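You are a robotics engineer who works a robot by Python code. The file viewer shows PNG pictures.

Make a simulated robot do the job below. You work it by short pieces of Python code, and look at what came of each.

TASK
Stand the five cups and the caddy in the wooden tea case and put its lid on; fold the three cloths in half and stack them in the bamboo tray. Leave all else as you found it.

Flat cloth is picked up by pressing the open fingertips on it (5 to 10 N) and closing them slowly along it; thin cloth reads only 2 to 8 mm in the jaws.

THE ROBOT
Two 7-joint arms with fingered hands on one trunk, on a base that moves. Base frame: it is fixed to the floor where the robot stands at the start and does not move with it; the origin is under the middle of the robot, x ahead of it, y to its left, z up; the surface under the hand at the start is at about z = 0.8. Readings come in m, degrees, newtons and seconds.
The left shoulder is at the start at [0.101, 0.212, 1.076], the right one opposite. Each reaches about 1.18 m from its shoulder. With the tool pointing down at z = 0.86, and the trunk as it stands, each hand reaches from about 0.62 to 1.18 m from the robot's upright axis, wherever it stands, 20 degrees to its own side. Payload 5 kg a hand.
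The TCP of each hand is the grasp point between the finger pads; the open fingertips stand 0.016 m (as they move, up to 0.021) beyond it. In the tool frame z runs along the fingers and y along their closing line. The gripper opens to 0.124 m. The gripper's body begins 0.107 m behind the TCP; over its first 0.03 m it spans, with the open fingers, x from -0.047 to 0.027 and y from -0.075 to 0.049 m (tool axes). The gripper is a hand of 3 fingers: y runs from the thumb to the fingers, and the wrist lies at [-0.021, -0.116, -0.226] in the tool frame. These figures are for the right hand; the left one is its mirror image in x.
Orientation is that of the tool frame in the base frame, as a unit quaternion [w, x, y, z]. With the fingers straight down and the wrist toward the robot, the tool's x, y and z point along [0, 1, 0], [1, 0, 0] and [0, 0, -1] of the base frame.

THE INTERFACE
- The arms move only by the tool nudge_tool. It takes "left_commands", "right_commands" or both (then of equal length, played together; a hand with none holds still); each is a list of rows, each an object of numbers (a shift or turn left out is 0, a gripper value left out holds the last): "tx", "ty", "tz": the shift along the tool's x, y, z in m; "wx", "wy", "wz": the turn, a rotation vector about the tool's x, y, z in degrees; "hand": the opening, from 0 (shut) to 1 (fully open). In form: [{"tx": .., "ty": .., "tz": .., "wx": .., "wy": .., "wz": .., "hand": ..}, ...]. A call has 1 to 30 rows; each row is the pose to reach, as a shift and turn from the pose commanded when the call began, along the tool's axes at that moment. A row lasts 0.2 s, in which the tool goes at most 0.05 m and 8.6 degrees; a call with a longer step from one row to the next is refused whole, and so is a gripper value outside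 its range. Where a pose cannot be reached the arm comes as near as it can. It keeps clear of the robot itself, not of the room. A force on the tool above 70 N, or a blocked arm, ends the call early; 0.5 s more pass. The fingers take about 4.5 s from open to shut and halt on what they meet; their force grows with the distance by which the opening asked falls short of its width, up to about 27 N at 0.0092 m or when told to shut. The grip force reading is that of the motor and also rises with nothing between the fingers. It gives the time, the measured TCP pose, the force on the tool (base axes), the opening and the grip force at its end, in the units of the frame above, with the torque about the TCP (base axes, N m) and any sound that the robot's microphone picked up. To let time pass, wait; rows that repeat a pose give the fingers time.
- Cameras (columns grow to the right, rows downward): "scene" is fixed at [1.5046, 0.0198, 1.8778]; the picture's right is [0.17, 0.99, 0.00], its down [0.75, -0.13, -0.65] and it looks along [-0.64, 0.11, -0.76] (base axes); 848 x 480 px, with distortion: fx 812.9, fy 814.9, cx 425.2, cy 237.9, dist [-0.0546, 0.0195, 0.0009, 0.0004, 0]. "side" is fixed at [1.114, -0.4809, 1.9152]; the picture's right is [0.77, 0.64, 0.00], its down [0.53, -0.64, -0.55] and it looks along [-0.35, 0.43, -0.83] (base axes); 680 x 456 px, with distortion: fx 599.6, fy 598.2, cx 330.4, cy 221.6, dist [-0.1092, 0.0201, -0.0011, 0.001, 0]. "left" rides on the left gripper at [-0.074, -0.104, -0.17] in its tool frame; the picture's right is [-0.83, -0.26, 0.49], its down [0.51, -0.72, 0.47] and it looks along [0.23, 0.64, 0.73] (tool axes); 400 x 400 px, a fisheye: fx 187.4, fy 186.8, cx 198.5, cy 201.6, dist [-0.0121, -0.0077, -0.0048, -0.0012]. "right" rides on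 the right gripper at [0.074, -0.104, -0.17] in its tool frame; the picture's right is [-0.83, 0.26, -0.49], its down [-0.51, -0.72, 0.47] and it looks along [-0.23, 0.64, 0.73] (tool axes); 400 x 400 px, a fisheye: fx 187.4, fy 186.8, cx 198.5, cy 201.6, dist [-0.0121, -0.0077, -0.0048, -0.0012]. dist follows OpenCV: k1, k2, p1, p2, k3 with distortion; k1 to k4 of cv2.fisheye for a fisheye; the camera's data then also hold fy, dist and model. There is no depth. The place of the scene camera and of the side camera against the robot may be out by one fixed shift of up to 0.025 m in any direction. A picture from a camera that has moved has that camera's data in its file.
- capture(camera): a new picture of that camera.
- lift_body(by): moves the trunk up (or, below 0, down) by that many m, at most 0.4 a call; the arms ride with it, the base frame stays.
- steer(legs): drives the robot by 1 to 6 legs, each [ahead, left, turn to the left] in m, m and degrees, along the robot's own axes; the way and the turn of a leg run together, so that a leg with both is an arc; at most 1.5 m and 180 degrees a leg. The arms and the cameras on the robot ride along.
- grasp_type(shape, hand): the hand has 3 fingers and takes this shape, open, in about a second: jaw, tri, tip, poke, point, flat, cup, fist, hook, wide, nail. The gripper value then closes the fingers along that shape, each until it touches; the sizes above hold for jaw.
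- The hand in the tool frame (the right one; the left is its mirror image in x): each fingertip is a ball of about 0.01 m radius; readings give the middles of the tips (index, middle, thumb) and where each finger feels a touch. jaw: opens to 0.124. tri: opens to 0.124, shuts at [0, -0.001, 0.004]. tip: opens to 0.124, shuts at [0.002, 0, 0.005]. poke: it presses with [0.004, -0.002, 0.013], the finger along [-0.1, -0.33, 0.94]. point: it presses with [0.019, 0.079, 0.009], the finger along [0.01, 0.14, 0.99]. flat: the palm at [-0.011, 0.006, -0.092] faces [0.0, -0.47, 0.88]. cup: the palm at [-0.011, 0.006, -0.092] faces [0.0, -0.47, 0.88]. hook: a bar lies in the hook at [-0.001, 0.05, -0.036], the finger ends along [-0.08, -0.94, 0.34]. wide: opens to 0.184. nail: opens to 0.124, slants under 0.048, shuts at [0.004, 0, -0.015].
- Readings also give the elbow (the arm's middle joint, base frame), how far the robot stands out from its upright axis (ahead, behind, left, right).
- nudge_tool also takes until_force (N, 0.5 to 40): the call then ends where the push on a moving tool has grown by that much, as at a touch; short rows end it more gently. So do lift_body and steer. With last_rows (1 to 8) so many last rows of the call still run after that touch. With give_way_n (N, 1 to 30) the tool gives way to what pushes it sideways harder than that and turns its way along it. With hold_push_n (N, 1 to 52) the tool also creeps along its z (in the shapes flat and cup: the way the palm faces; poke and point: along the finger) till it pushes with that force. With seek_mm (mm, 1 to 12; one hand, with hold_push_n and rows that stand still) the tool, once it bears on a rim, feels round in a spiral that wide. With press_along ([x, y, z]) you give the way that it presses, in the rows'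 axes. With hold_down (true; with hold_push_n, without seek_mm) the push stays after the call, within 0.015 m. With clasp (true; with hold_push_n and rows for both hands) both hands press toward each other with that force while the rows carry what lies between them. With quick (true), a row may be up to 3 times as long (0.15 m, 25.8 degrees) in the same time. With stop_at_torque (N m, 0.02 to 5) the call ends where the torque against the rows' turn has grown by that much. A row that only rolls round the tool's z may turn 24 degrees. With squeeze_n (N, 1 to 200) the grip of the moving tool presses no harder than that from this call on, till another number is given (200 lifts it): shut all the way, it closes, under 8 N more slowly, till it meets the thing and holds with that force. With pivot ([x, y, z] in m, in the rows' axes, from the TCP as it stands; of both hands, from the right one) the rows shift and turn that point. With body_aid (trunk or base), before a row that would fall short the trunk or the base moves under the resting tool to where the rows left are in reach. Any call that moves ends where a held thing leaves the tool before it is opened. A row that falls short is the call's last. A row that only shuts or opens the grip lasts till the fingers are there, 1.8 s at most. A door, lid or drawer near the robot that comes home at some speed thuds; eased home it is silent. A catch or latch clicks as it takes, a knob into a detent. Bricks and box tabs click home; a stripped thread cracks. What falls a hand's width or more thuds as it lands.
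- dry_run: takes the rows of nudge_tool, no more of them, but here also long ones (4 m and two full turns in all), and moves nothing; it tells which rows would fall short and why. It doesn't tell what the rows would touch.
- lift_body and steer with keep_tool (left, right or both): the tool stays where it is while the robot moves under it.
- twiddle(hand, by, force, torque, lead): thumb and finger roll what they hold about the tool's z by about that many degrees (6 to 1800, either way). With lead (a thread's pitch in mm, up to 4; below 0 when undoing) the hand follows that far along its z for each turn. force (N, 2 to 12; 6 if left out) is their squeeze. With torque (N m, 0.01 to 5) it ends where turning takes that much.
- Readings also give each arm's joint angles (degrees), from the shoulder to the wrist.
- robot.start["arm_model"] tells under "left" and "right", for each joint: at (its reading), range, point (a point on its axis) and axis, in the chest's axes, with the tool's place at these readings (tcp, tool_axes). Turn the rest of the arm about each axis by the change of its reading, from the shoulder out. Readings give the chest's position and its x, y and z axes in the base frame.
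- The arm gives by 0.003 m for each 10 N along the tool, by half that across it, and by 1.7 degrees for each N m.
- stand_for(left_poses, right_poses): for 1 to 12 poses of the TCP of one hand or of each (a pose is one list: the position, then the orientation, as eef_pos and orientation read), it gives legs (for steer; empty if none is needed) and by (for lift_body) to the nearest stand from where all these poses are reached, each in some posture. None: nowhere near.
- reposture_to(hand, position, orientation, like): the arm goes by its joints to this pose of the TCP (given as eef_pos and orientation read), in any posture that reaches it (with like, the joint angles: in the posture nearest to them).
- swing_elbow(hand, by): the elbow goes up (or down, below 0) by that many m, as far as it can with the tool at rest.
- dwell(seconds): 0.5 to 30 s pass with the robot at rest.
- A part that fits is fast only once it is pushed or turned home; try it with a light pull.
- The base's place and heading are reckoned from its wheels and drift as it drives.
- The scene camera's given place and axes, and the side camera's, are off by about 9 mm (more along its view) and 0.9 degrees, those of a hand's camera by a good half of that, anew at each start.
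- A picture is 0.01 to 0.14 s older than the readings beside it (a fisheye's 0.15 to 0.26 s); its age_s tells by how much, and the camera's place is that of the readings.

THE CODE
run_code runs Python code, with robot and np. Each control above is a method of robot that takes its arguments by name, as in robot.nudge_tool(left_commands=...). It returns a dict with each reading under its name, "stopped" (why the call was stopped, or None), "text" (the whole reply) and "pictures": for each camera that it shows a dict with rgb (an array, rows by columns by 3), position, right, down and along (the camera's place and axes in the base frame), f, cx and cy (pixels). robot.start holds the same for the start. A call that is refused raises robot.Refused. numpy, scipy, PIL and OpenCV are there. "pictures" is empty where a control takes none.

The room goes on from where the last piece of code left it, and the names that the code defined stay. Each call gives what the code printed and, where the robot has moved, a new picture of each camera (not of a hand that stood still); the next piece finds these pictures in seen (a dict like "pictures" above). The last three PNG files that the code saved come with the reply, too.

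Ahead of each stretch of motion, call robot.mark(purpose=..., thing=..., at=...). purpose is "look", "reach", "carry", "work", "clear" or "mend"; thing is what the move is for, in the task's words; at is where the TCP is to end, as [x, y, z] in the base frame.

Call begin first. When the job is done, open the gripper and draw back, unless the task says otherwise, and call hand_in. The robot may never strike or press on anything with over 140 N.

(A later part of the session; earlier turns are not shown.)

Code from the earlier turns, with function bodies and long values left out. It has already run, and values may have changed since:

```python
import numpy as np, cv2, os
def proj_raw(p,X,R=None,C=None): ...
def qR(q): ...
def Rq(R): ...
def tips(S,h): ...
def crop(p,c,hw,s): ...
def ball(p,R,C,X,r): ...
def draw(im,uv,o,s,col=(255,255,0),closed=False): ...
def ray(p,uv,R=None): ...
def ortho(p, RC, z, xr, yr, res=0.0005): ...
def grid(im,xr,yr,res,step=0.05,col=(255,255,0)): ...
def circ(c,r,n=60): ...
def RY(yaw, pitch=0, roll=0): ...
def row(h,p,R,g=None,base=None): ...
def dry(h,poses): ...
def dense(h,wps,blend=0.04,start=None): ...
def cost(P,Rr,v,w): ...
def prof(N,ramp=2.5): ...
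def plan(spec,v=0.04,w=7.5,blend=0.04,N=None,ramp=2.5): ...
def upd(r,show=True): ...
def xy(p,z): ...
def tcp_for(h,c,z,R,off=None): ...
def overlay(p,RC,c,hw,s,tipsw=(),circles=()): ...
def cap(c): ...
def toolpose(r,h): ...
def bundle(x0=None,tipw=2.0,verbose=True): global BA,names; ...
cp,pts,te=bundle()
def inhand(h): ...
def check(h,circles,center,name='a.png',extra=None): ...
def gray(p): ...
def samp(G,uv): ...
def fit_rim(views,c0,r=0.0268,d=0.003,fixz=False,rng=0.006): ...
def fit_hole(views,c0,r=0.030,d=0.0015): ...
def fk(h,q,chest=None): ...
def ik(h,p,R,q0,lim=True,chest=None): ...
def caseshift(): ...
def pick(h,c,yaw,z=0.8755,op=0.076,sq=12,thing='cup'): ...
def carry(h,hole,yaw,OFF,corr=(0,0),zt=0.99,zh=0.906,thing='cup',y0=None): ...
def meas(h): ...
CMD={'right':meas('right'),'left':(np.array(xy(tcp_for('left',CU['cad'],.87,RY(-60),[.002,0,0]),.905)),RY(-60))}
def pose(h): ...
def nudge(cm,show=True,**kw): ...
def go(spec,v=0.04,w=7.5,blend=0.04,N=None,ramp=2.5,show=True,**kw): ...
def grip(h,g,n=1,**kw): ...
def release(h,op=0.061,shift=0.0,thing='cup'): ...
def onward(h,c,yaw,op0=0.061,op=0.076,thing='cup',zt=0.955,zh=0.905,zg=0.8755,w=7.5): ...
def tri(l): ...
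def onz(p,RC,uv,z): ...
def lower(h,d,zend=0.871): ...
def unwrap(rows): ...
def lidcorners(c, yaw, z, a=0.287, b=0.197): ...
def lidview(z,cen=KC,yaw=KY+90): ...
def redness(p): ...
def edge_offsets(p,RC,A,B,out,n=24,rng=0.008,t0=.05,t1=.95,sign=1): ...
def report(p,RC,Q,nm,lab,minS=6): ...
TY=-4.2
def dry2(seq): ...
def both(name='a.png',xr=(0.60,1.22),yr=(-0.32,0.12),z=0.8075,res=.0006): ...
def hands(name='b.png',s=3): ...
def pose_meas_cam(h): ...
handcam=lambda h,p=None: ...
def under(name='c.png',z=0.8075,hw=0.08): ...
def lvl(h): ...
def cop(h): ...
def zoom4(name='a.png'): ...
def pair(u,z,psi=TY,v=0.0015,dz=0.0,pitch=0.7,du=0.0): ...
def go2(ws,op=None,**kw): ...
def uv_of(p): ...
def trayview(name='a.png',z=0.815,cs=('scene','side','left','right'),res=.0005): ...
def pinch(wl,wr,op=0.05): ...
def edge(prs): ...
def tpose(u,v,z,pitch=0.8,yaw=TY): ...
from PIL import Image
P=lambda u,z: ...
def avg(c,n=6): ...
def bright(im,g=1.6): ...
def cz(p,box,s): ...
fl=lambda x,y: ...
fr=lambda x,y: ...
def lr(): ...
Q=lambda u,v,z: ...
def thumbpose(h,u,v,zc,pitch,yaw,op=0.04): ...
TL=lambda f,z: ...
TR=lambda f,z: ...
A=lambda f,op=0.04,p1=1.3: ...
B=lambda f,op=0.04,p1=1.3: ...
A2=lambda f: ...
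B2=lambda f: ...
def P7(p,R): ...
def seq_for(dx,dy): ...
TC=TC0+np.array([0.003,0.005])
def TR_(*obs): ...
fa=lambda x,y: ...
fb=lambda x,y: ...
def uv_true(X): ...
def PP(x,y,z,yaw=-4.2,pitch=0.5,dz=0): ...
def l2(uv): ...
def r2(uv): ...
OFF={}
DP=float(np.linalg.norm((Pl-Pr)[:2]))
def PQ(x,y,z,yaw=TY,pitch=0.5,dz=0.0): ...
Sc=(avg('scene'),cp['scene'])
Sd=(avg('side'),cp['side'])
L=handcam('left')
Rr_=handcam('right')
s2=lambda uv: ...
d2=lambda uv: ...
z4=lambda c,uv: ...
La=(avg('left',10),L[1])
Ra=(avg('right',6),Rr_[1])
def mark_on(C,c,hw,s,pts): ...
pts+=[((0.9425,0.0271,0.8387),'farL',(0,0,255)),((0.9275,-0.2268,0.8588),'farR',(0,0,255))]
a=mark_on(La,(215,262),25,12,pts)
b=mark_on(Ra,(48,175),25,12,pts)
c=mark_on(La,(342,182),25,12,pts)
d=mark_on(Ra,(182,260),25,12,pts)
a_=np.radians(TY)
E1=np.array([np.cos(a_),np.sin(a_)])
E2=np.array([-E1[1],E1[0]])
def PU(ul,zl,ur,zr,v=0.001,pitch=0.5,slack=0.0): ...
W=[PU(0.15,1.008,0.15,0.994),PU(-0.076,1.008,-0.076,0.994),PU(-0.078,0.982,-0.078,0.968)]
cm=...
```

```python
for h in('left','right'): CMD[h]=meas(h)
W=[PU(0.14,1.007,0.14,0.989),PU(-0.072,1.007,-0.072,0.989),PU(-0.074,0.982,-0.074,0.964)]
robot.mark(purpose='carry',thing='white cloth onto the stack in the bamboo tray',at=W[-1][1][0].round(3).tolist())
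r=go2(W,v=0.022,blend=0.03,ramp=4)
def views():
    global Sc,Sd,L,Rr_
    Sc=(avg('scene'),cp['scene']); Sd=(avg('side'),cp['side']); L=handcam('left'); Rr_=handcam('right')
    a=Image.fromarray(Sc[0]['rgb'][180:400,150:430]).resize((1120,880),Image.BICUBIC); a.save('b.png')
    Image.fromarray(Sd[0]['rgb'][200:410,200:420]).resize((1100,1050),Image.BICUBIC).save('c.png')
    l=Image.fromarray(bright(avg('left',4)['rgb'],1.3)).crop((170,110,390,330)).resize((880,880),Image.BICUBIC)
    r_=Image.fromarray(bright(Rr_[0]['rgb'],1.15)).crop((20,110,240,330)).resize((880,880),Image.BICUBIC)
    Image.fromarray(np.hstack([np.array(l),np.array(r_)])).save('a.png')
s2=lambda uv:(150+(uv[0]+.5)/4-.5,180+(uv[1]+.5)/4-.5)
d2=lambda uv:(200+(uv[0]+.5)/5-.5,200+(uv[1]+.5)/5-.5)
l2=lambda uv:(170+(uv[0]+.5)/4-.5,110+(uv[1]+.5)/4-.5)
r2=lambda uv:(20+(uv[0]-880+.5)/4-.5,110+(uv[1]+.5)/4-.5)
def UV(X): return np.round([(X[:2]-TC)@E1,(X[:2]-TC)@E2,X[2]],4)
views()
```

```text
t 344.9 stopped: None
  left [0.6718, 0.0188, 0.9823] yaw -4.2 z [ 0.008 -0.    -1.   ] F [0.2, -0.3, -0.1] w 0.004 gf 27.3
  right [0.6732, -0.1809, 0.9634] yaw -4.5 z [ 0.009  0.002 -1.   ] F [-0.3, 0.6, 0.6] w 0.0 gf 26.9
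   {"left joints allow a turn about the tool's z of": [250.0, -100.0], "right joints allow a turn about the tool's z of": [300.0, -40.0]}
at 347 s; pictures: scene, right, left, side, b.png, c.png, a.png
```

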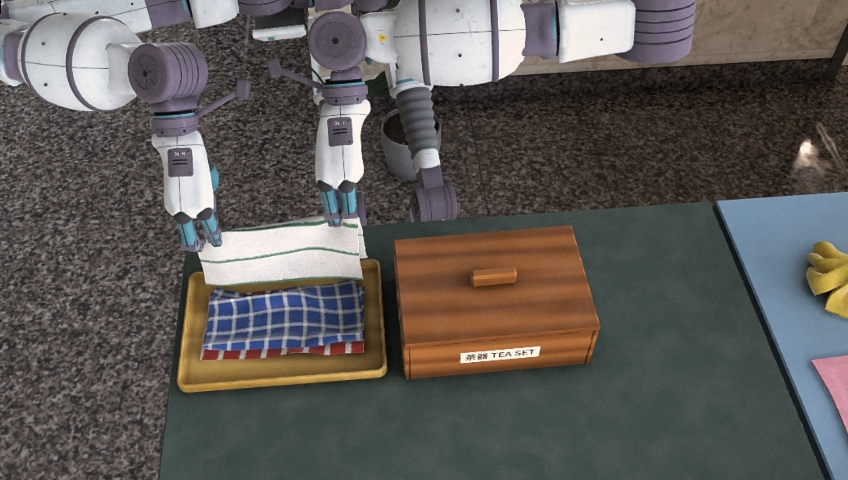

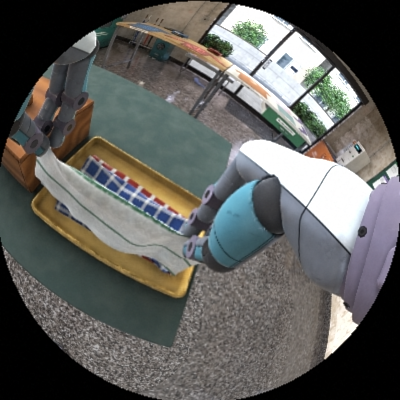

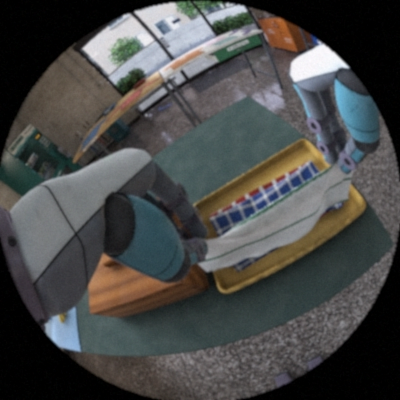

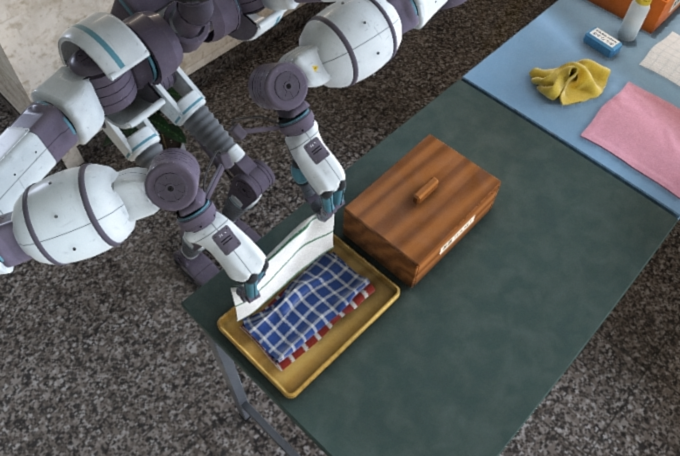

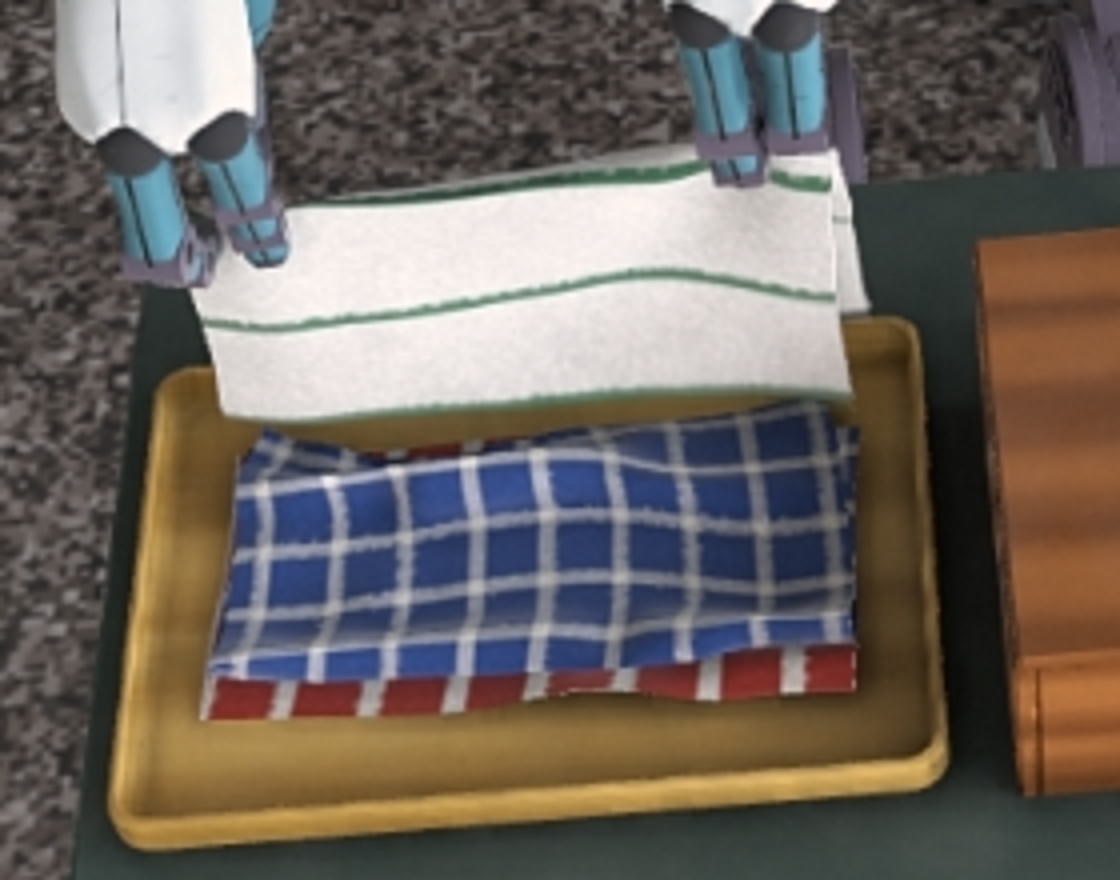

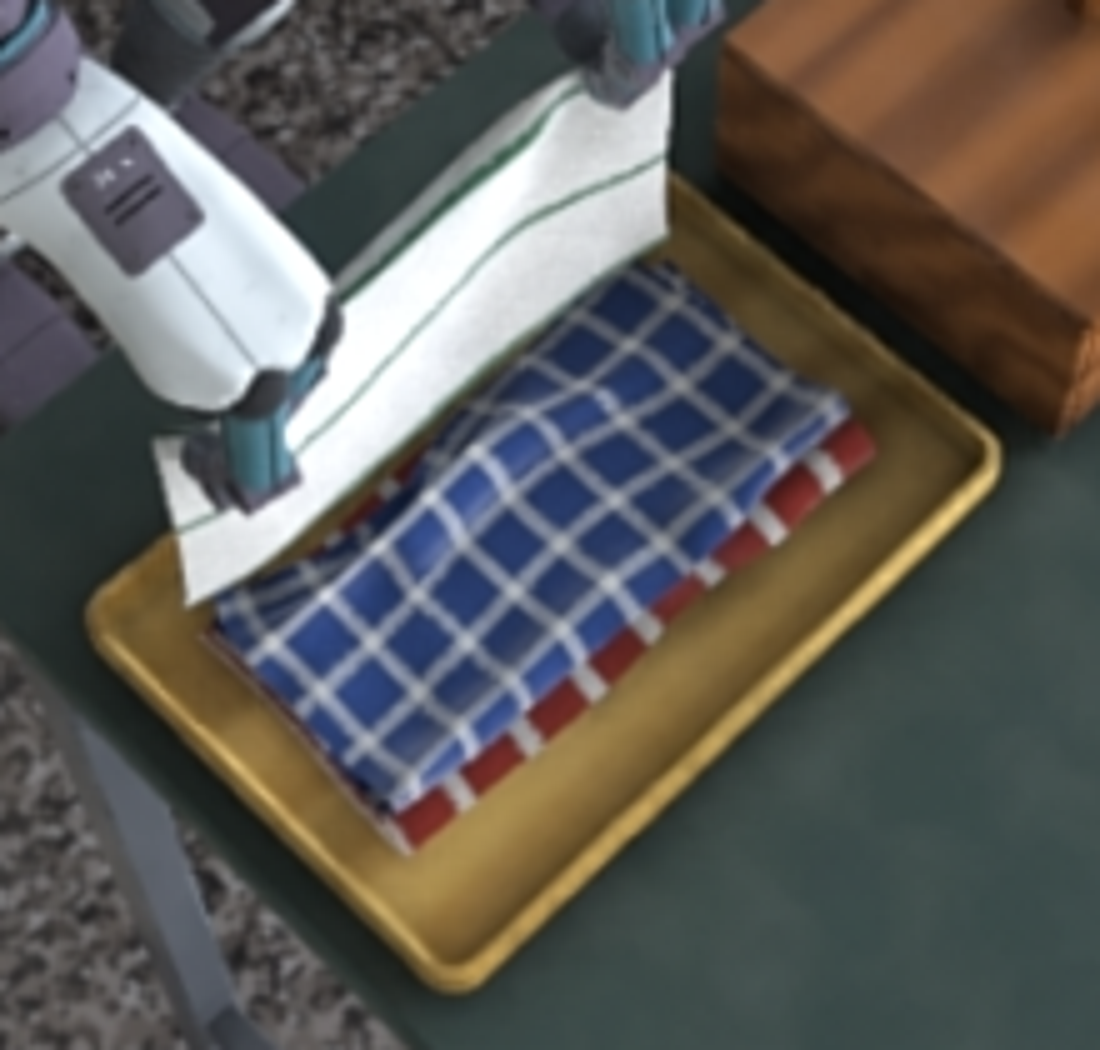

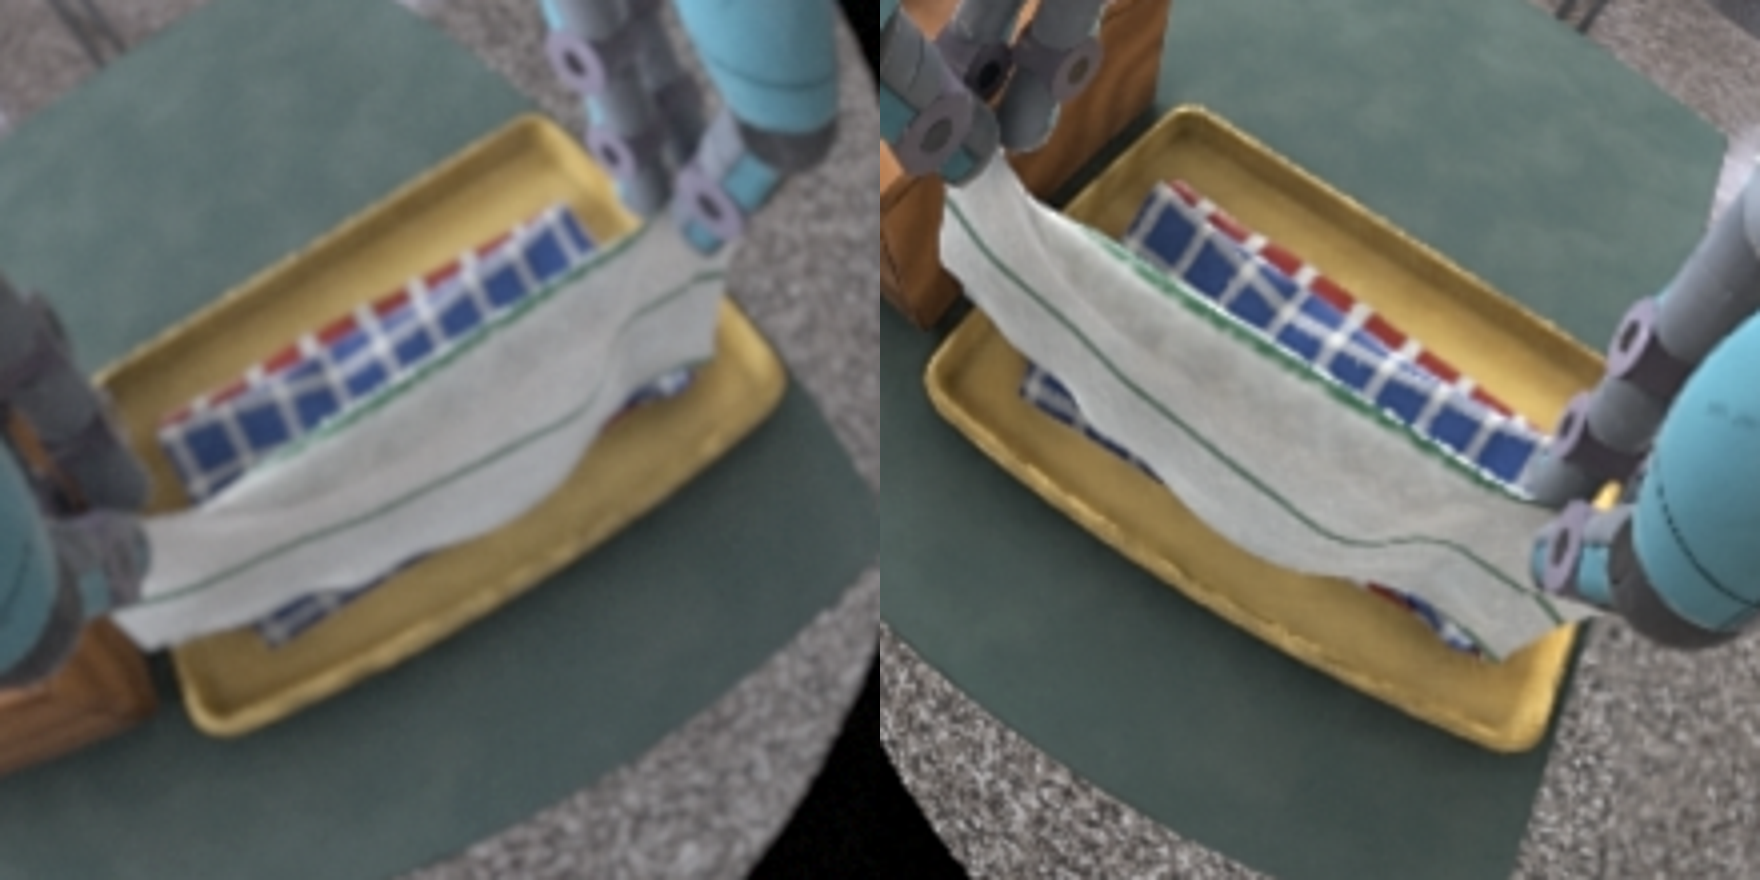

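```python
def T2(a,b,fa=None,fb=None):
    X,e=TR_(a,b); return UV(X),e
print('far L',T2((*Sc,s2((853,399))),(*Sd,d2((668,238)))))
print('far R',T2((*Sc,s2((222,417))),(*Sd,d2((186,606)))))
print('near L',T2((*Sc,s2((870,310))),(*L,l2((160,648)))),T2((*Sc,s2((870,310))),(*Rr_,r2((985,312)))))
print('blue corner R',T2((*Sc,s2((265,432))),(*Sd,d2((215,595)))))
print('blue corner L',T2((*Sc,s2((828,402))),(*Sd,d2((640,262)))))
def poly(p,n=300):
    p=np.array(p,float); t=np.linspace(0,len(p)-1,n); return np.c_[np.interp(t,range(len(p)),p[:,0]),np.interp(t,range(len(p)),p[:,1])]
def curve(A,fa,pa,B,fb,pb):
    pbd=poly(pb)
    for q in pa:
        best=min(((np.abs(e).sum(),tuple(X)) for X,e in (TR_((*A,fa(q)),(*B,fb(s))) for s in pbd)))
        print(q,UV(np.array(best[1])),round(best[0],1))
print('far hem'); curve(Sc,s2,[(280,422),(360,414),(450,406),(550,398),(650,392),(750,389),(800,391)],Sd,d2,[(186,606),(240,575),(300,527),(370,473),(430,420),(490,368),(550,320),(600,283),(668,238)])
```

```text
far L (array([-0.0618,  0.1245,  0.8357]), [array([-0.1,  0.2]), array([-0. , -0.2])])
far R (array([-0.077 , -0.132 ,  0.8376]), [array([ 0.2, -0.3]), array([0. , 0.3])])
near L (array([-0.0773,  0.1363,  0.8748]), [array([ 0.9, -0.5]), array([ 0.8, -0.6])]) (array([-0.0784,  0.1309,  0.8686]), [array([-2.2,  1.7]), array([-2.3, -0.8])])
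blue corner R (array([-0.0787, -0.1175,  0.8233]), [array([ 0.1, -0.2]), array([0. , 0.2])])
blue corner L (array([-0.0675,  0.1132,  0.8255]), [array([-0.5,  1. ]), array([-0.1, -0.9])])
far hem
(280, 422) [-0.0743 -0.1092  0.8342] 0.0
(360, 414) [-0.0691 -0.0749  0.842 ] 0.0
(450, 406) [-0.0642 -0.0372  0.849 ] 0.0
(550, 398) [-0.0645  0.0031  0.8488] 0.0
(650, 392) [-0.063   0.0436  0.8498] 0.0
(750, 389) [-0.0595  0.084   0.8512] 0.0
(800, 391) [-0.057   0.1041  0.8506] 0.0
at 347 s; pictures: none, as the robot has not moved
```

```python
W=[PU(-0.075,0.971,-0.072,0.954),PU(-0.063,0.960,-0.067,0.947),PU(-0.061,0.946,-0.063,0.944),PU(-0.060,0.936,-0.061,0.942)]
robot.mark(purpose='carry',thing='white cloth: set its hems on the stack',at=W[-1][1][0].round(3).tolist())
cm={}
seq=[PU(-0.0745,0.978,-0.073,0.960),PU(-0.074,0.971,-0.072,0.954),PU(-0.069,0.965,-0.0695,0.950),PU(-0.064,0.959,-0.067,0.947),PU(-0.062,0.952,-0.065,0.9455),PU(-0.061,0.945,-0.063,0.944),PU(-0.0605,0.939,-0.062,0.943),PU(-0.060,0.936,-0.061,0.942)]
def play(seq,op=None,**kw):
    return nudge({h+'_commands':[row(h,*w[i],None if op is None else op/0.124) for w in seq] for i,h in enumerate(('left','right'))},**kw)
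r=play(seq); views()
```

```text
t 349.3 stopped: None
  left [0.6865, 0.018, 0.9358] yaw -4.2 z [ 0.007  0.001 -1.   ] F [-0.1, 0.0, -0.1] w 0.004 gf 26.8
  right [0.6863, -0.1825, 0.9411] yaw -4.5 z [ 0.008 -0.    -1.   ] F [-0.5, 0.3, 0.6] w 0.0 gf 27.3
   {"left joints allow a turn about the tool's z of": [250.0, -50.0], "right joints allow a turn about the tool's z of": [310.0, -40.0]}
at 350 s; pictures: scene, right, left, side, b.png, c.png, a.png
```

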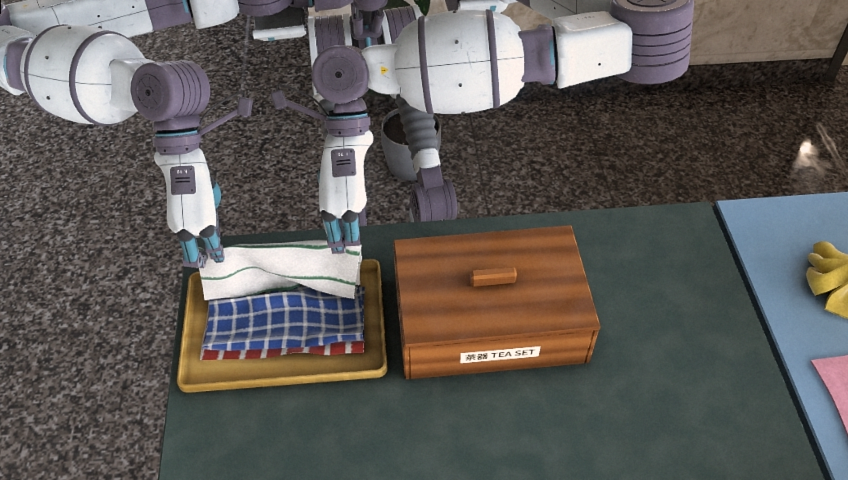

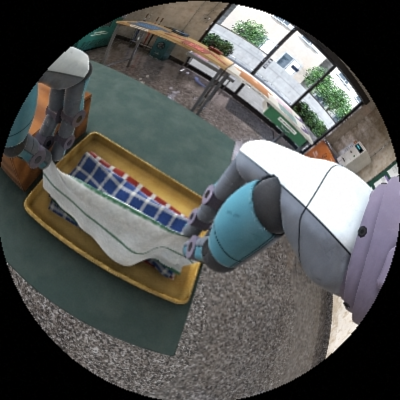

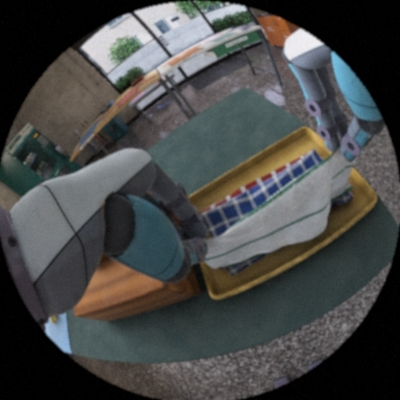

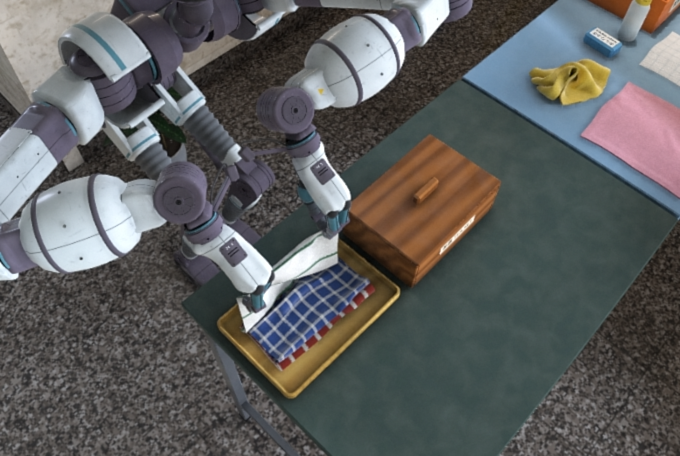

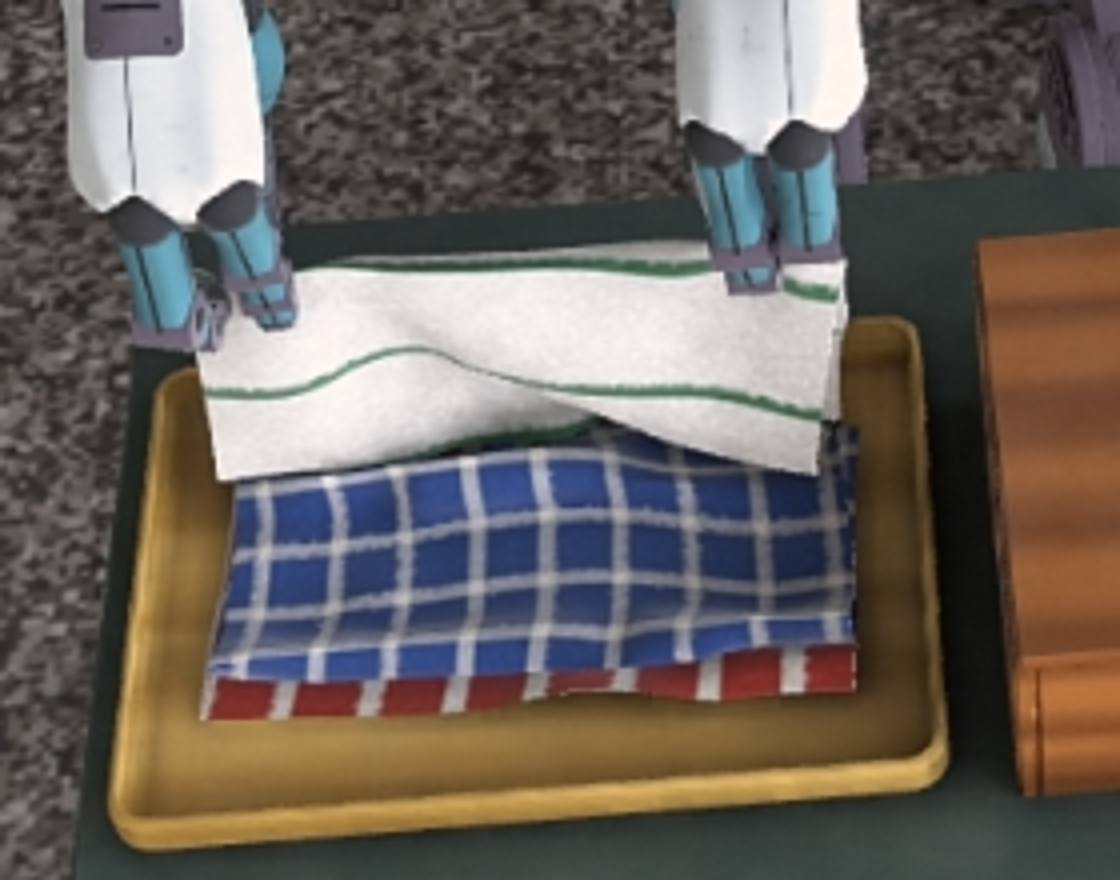

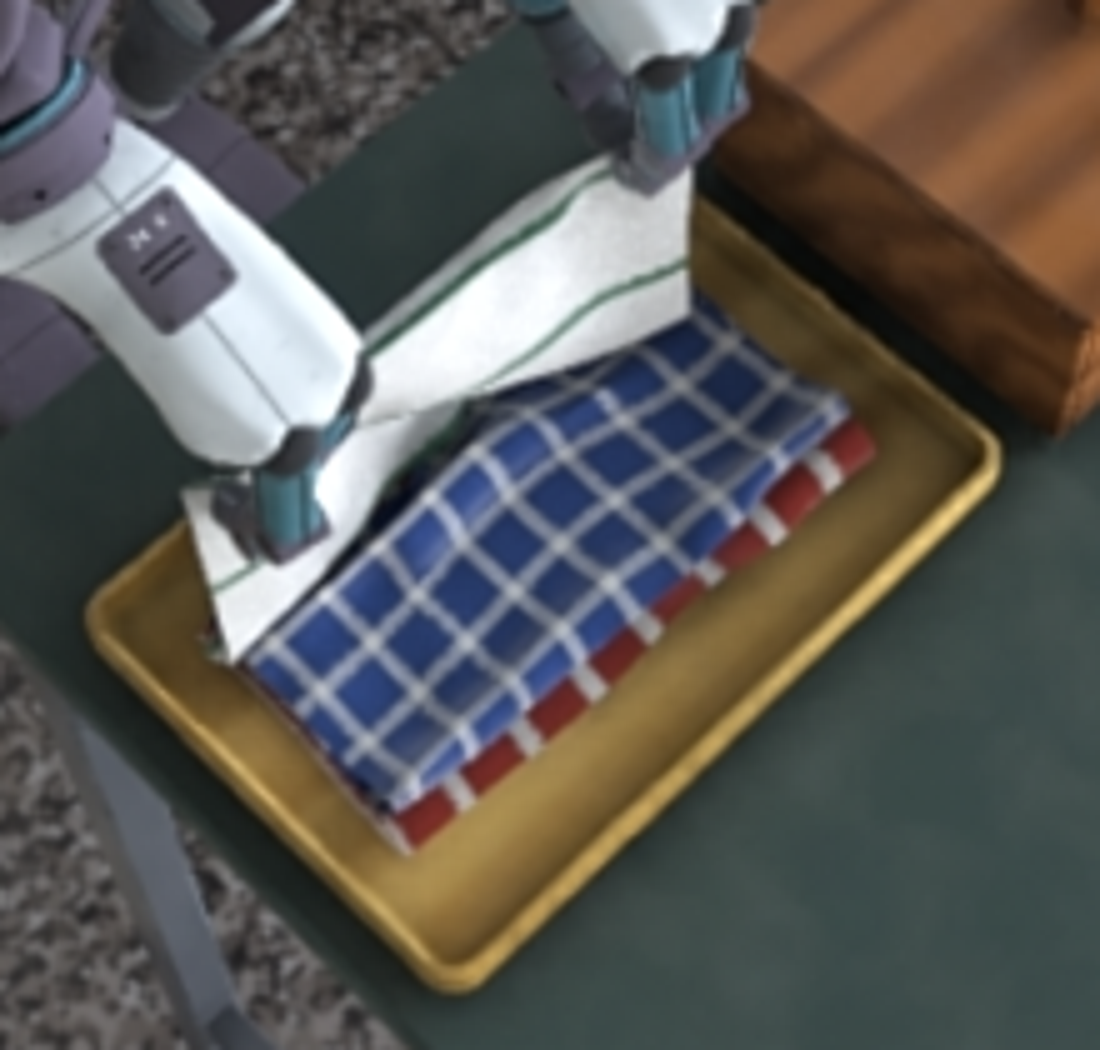

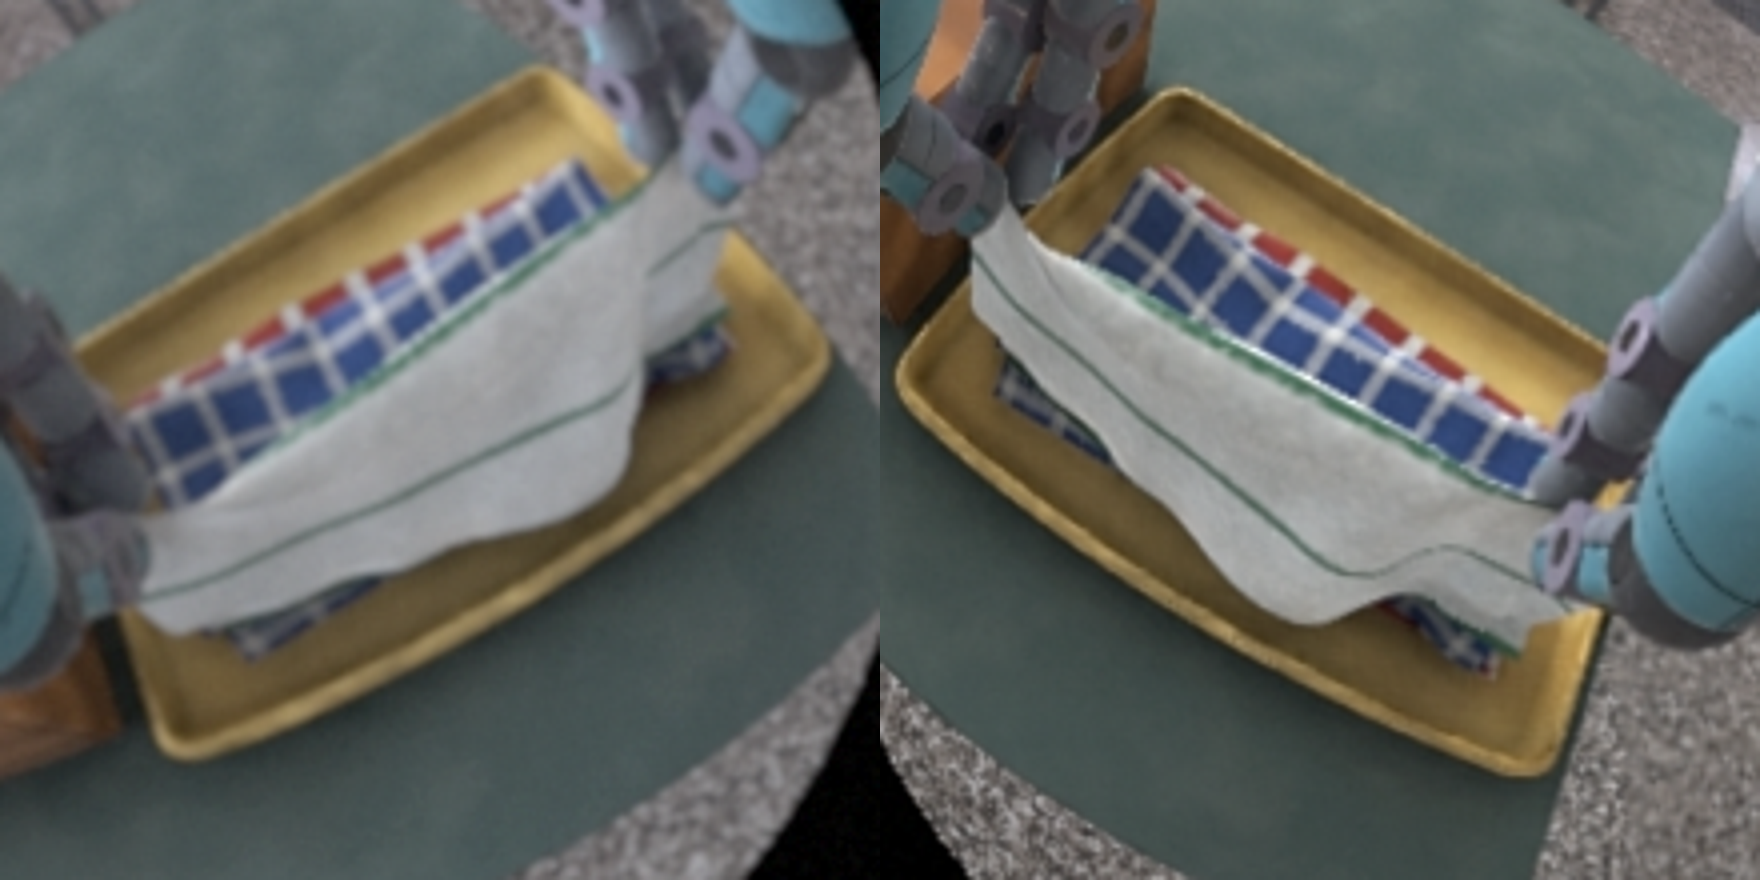

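```python
print('bend L',T2((*Sc,s2((817,474))),(*Sd,d2((689,314)))))
print('bend R',T2((*Sc,s2((219,481))),(*Sd,d2((229,663)))))
print('near L',T2((*L,l2((180,635))),(*Rr_,r2((975,315)))))
print('far hem R',T2((*Sd,d2((211,655))),(*Rr_,r2((1520,658)))),T2((*Sd,d2((211,655))),(*L,l2((728,318)))))
La=(avg('left',10),L[1]); Ra=(avg('right',6),Rr_[1])
def Xof(u,v,z): return np.array([*(TC+u*E1+v*E2),z])
pts=[(Xof(u,0.124,0.826),'%.2f'%u,(255,0,0)) for u in(-0.08,-0.07,-0.06,-0.05,-0.04)]
a=mark_on(La,(220,262),25,12,pts); b=mark_on(Ra,(48,190),25,12,pts); c=mark_on(Sc,(355,285),25,12,pts); d=mark_on(Sd,(335,255),25,12,pts)
Image.fromarray(np.vstack([np.hstack([a,b]),np.hstack([c,d])])).save('a.png')
```

```text
bend L (array([-0.0335,  0.1082,  0.8253]), [array([-0. ,  0.1]), array([-0. , -0.1])])
bend R (array([-0.0515, -0.1337,  0.8275]), [array([-0.1,  0.1]), array([-0. , -0.1])])
near L (array([-0.0782,  0.1116,  0.875 ]), [array([-0.3, -0.5]), array([-0.2,  0.5])])
far hem R (array([-0.063 , -0.1346,  0.818 ]), [array([-0.1,  0. ]), array([-0. , -0.1])]) (array([-0.0643, -0.1359,  0.8185]), [array([-1. , -0.1]), array([-1.1, -0.1])])
at 350 s; pictures: a.png
```

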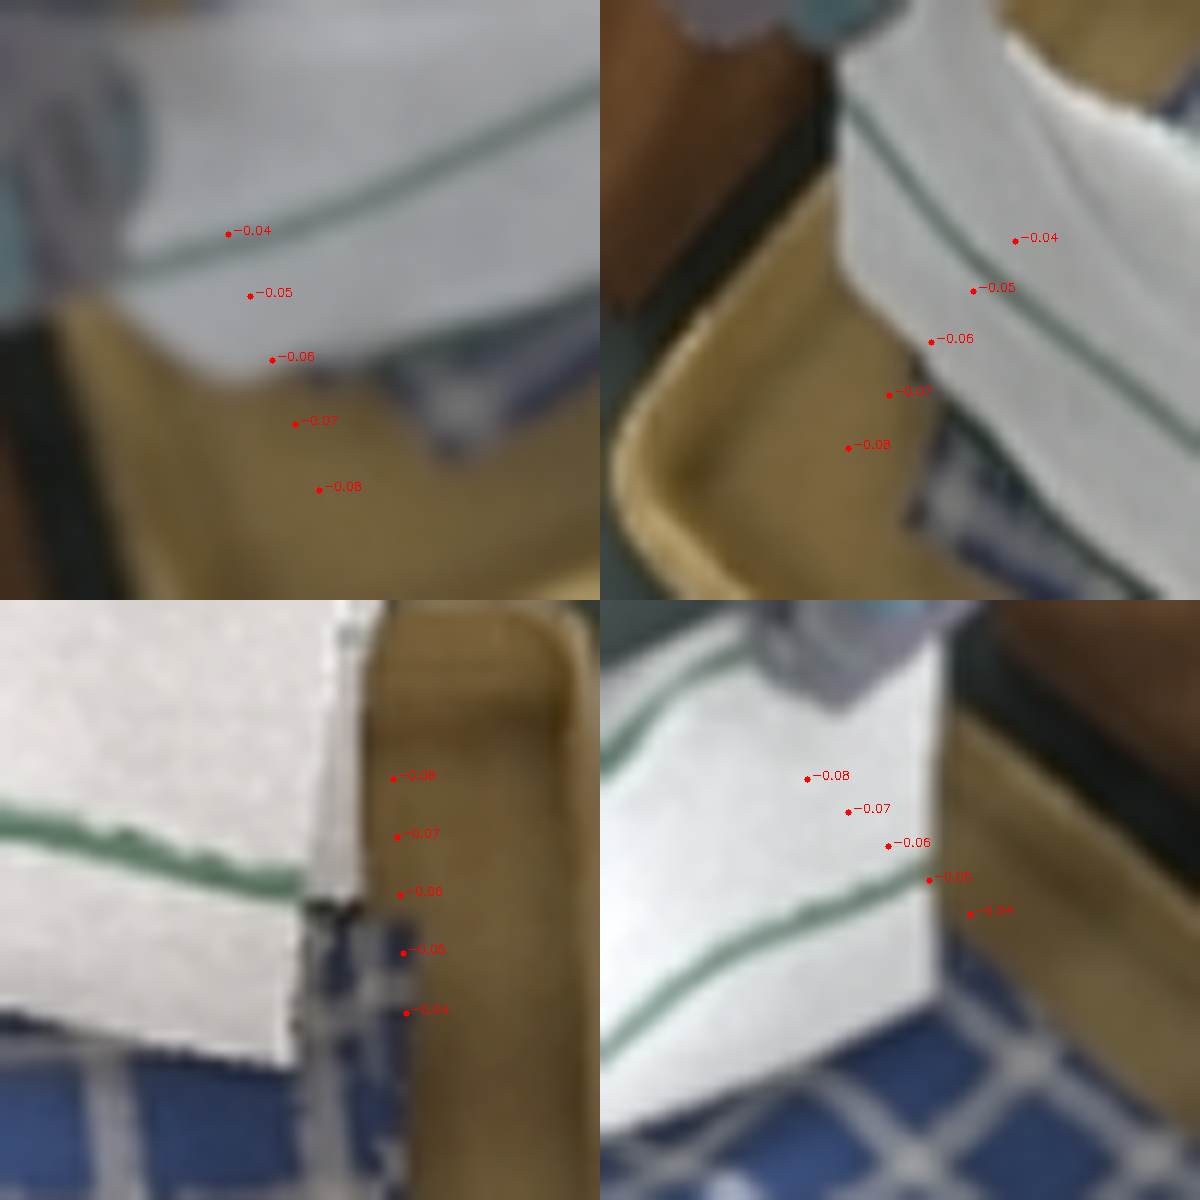

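```python
def lay(t,u0,z0,u1,z1,b=0.005):
    k=b*np.sin(np.pi*t)
    return u0+(u1-u0)*t+k, z0+(z1-z0)*t+k*0.3
ts=[0.04,0.11,0.2,0.3,0.41,0.52,0.63,0.74,0.84,0.93,1.0]
seq=[PU(*lay(t,-0.060,0.936,0.035,0.853,0.002),*lay(t,-0.061,0.942,0.048,0.852,0.002)) for t in ts]
robot.mark(purpose='work',thing='white cloth: lay it folded on the stack',at=seq[-1][1][0].round(3).tolist())
r=play(seq); views()
```

```text
t 352.3 stopped: None
  left [0.7808, 0.0111, 0.8532] yaw -4.2 z [ 0.007  0.001 -1.   ] F [0.1, -0.1, -0.2] w 0.004 gf 27.0
  right [0.7952, -0.1911, 0.8519] yaw -4.5 z [ 0.009  0.002 -1.   ] F [-0.5, 0.5, 0.6] w 0.0 gf 27.3
   {"left joints allow a turn about the tool's z of": [240.0, -50.0], "right joints allow a turn about the tool's z of": [310.0, -30.0]}
at 352 s; pictures: scene, right, left, side, b.png, c.png, a.png
```

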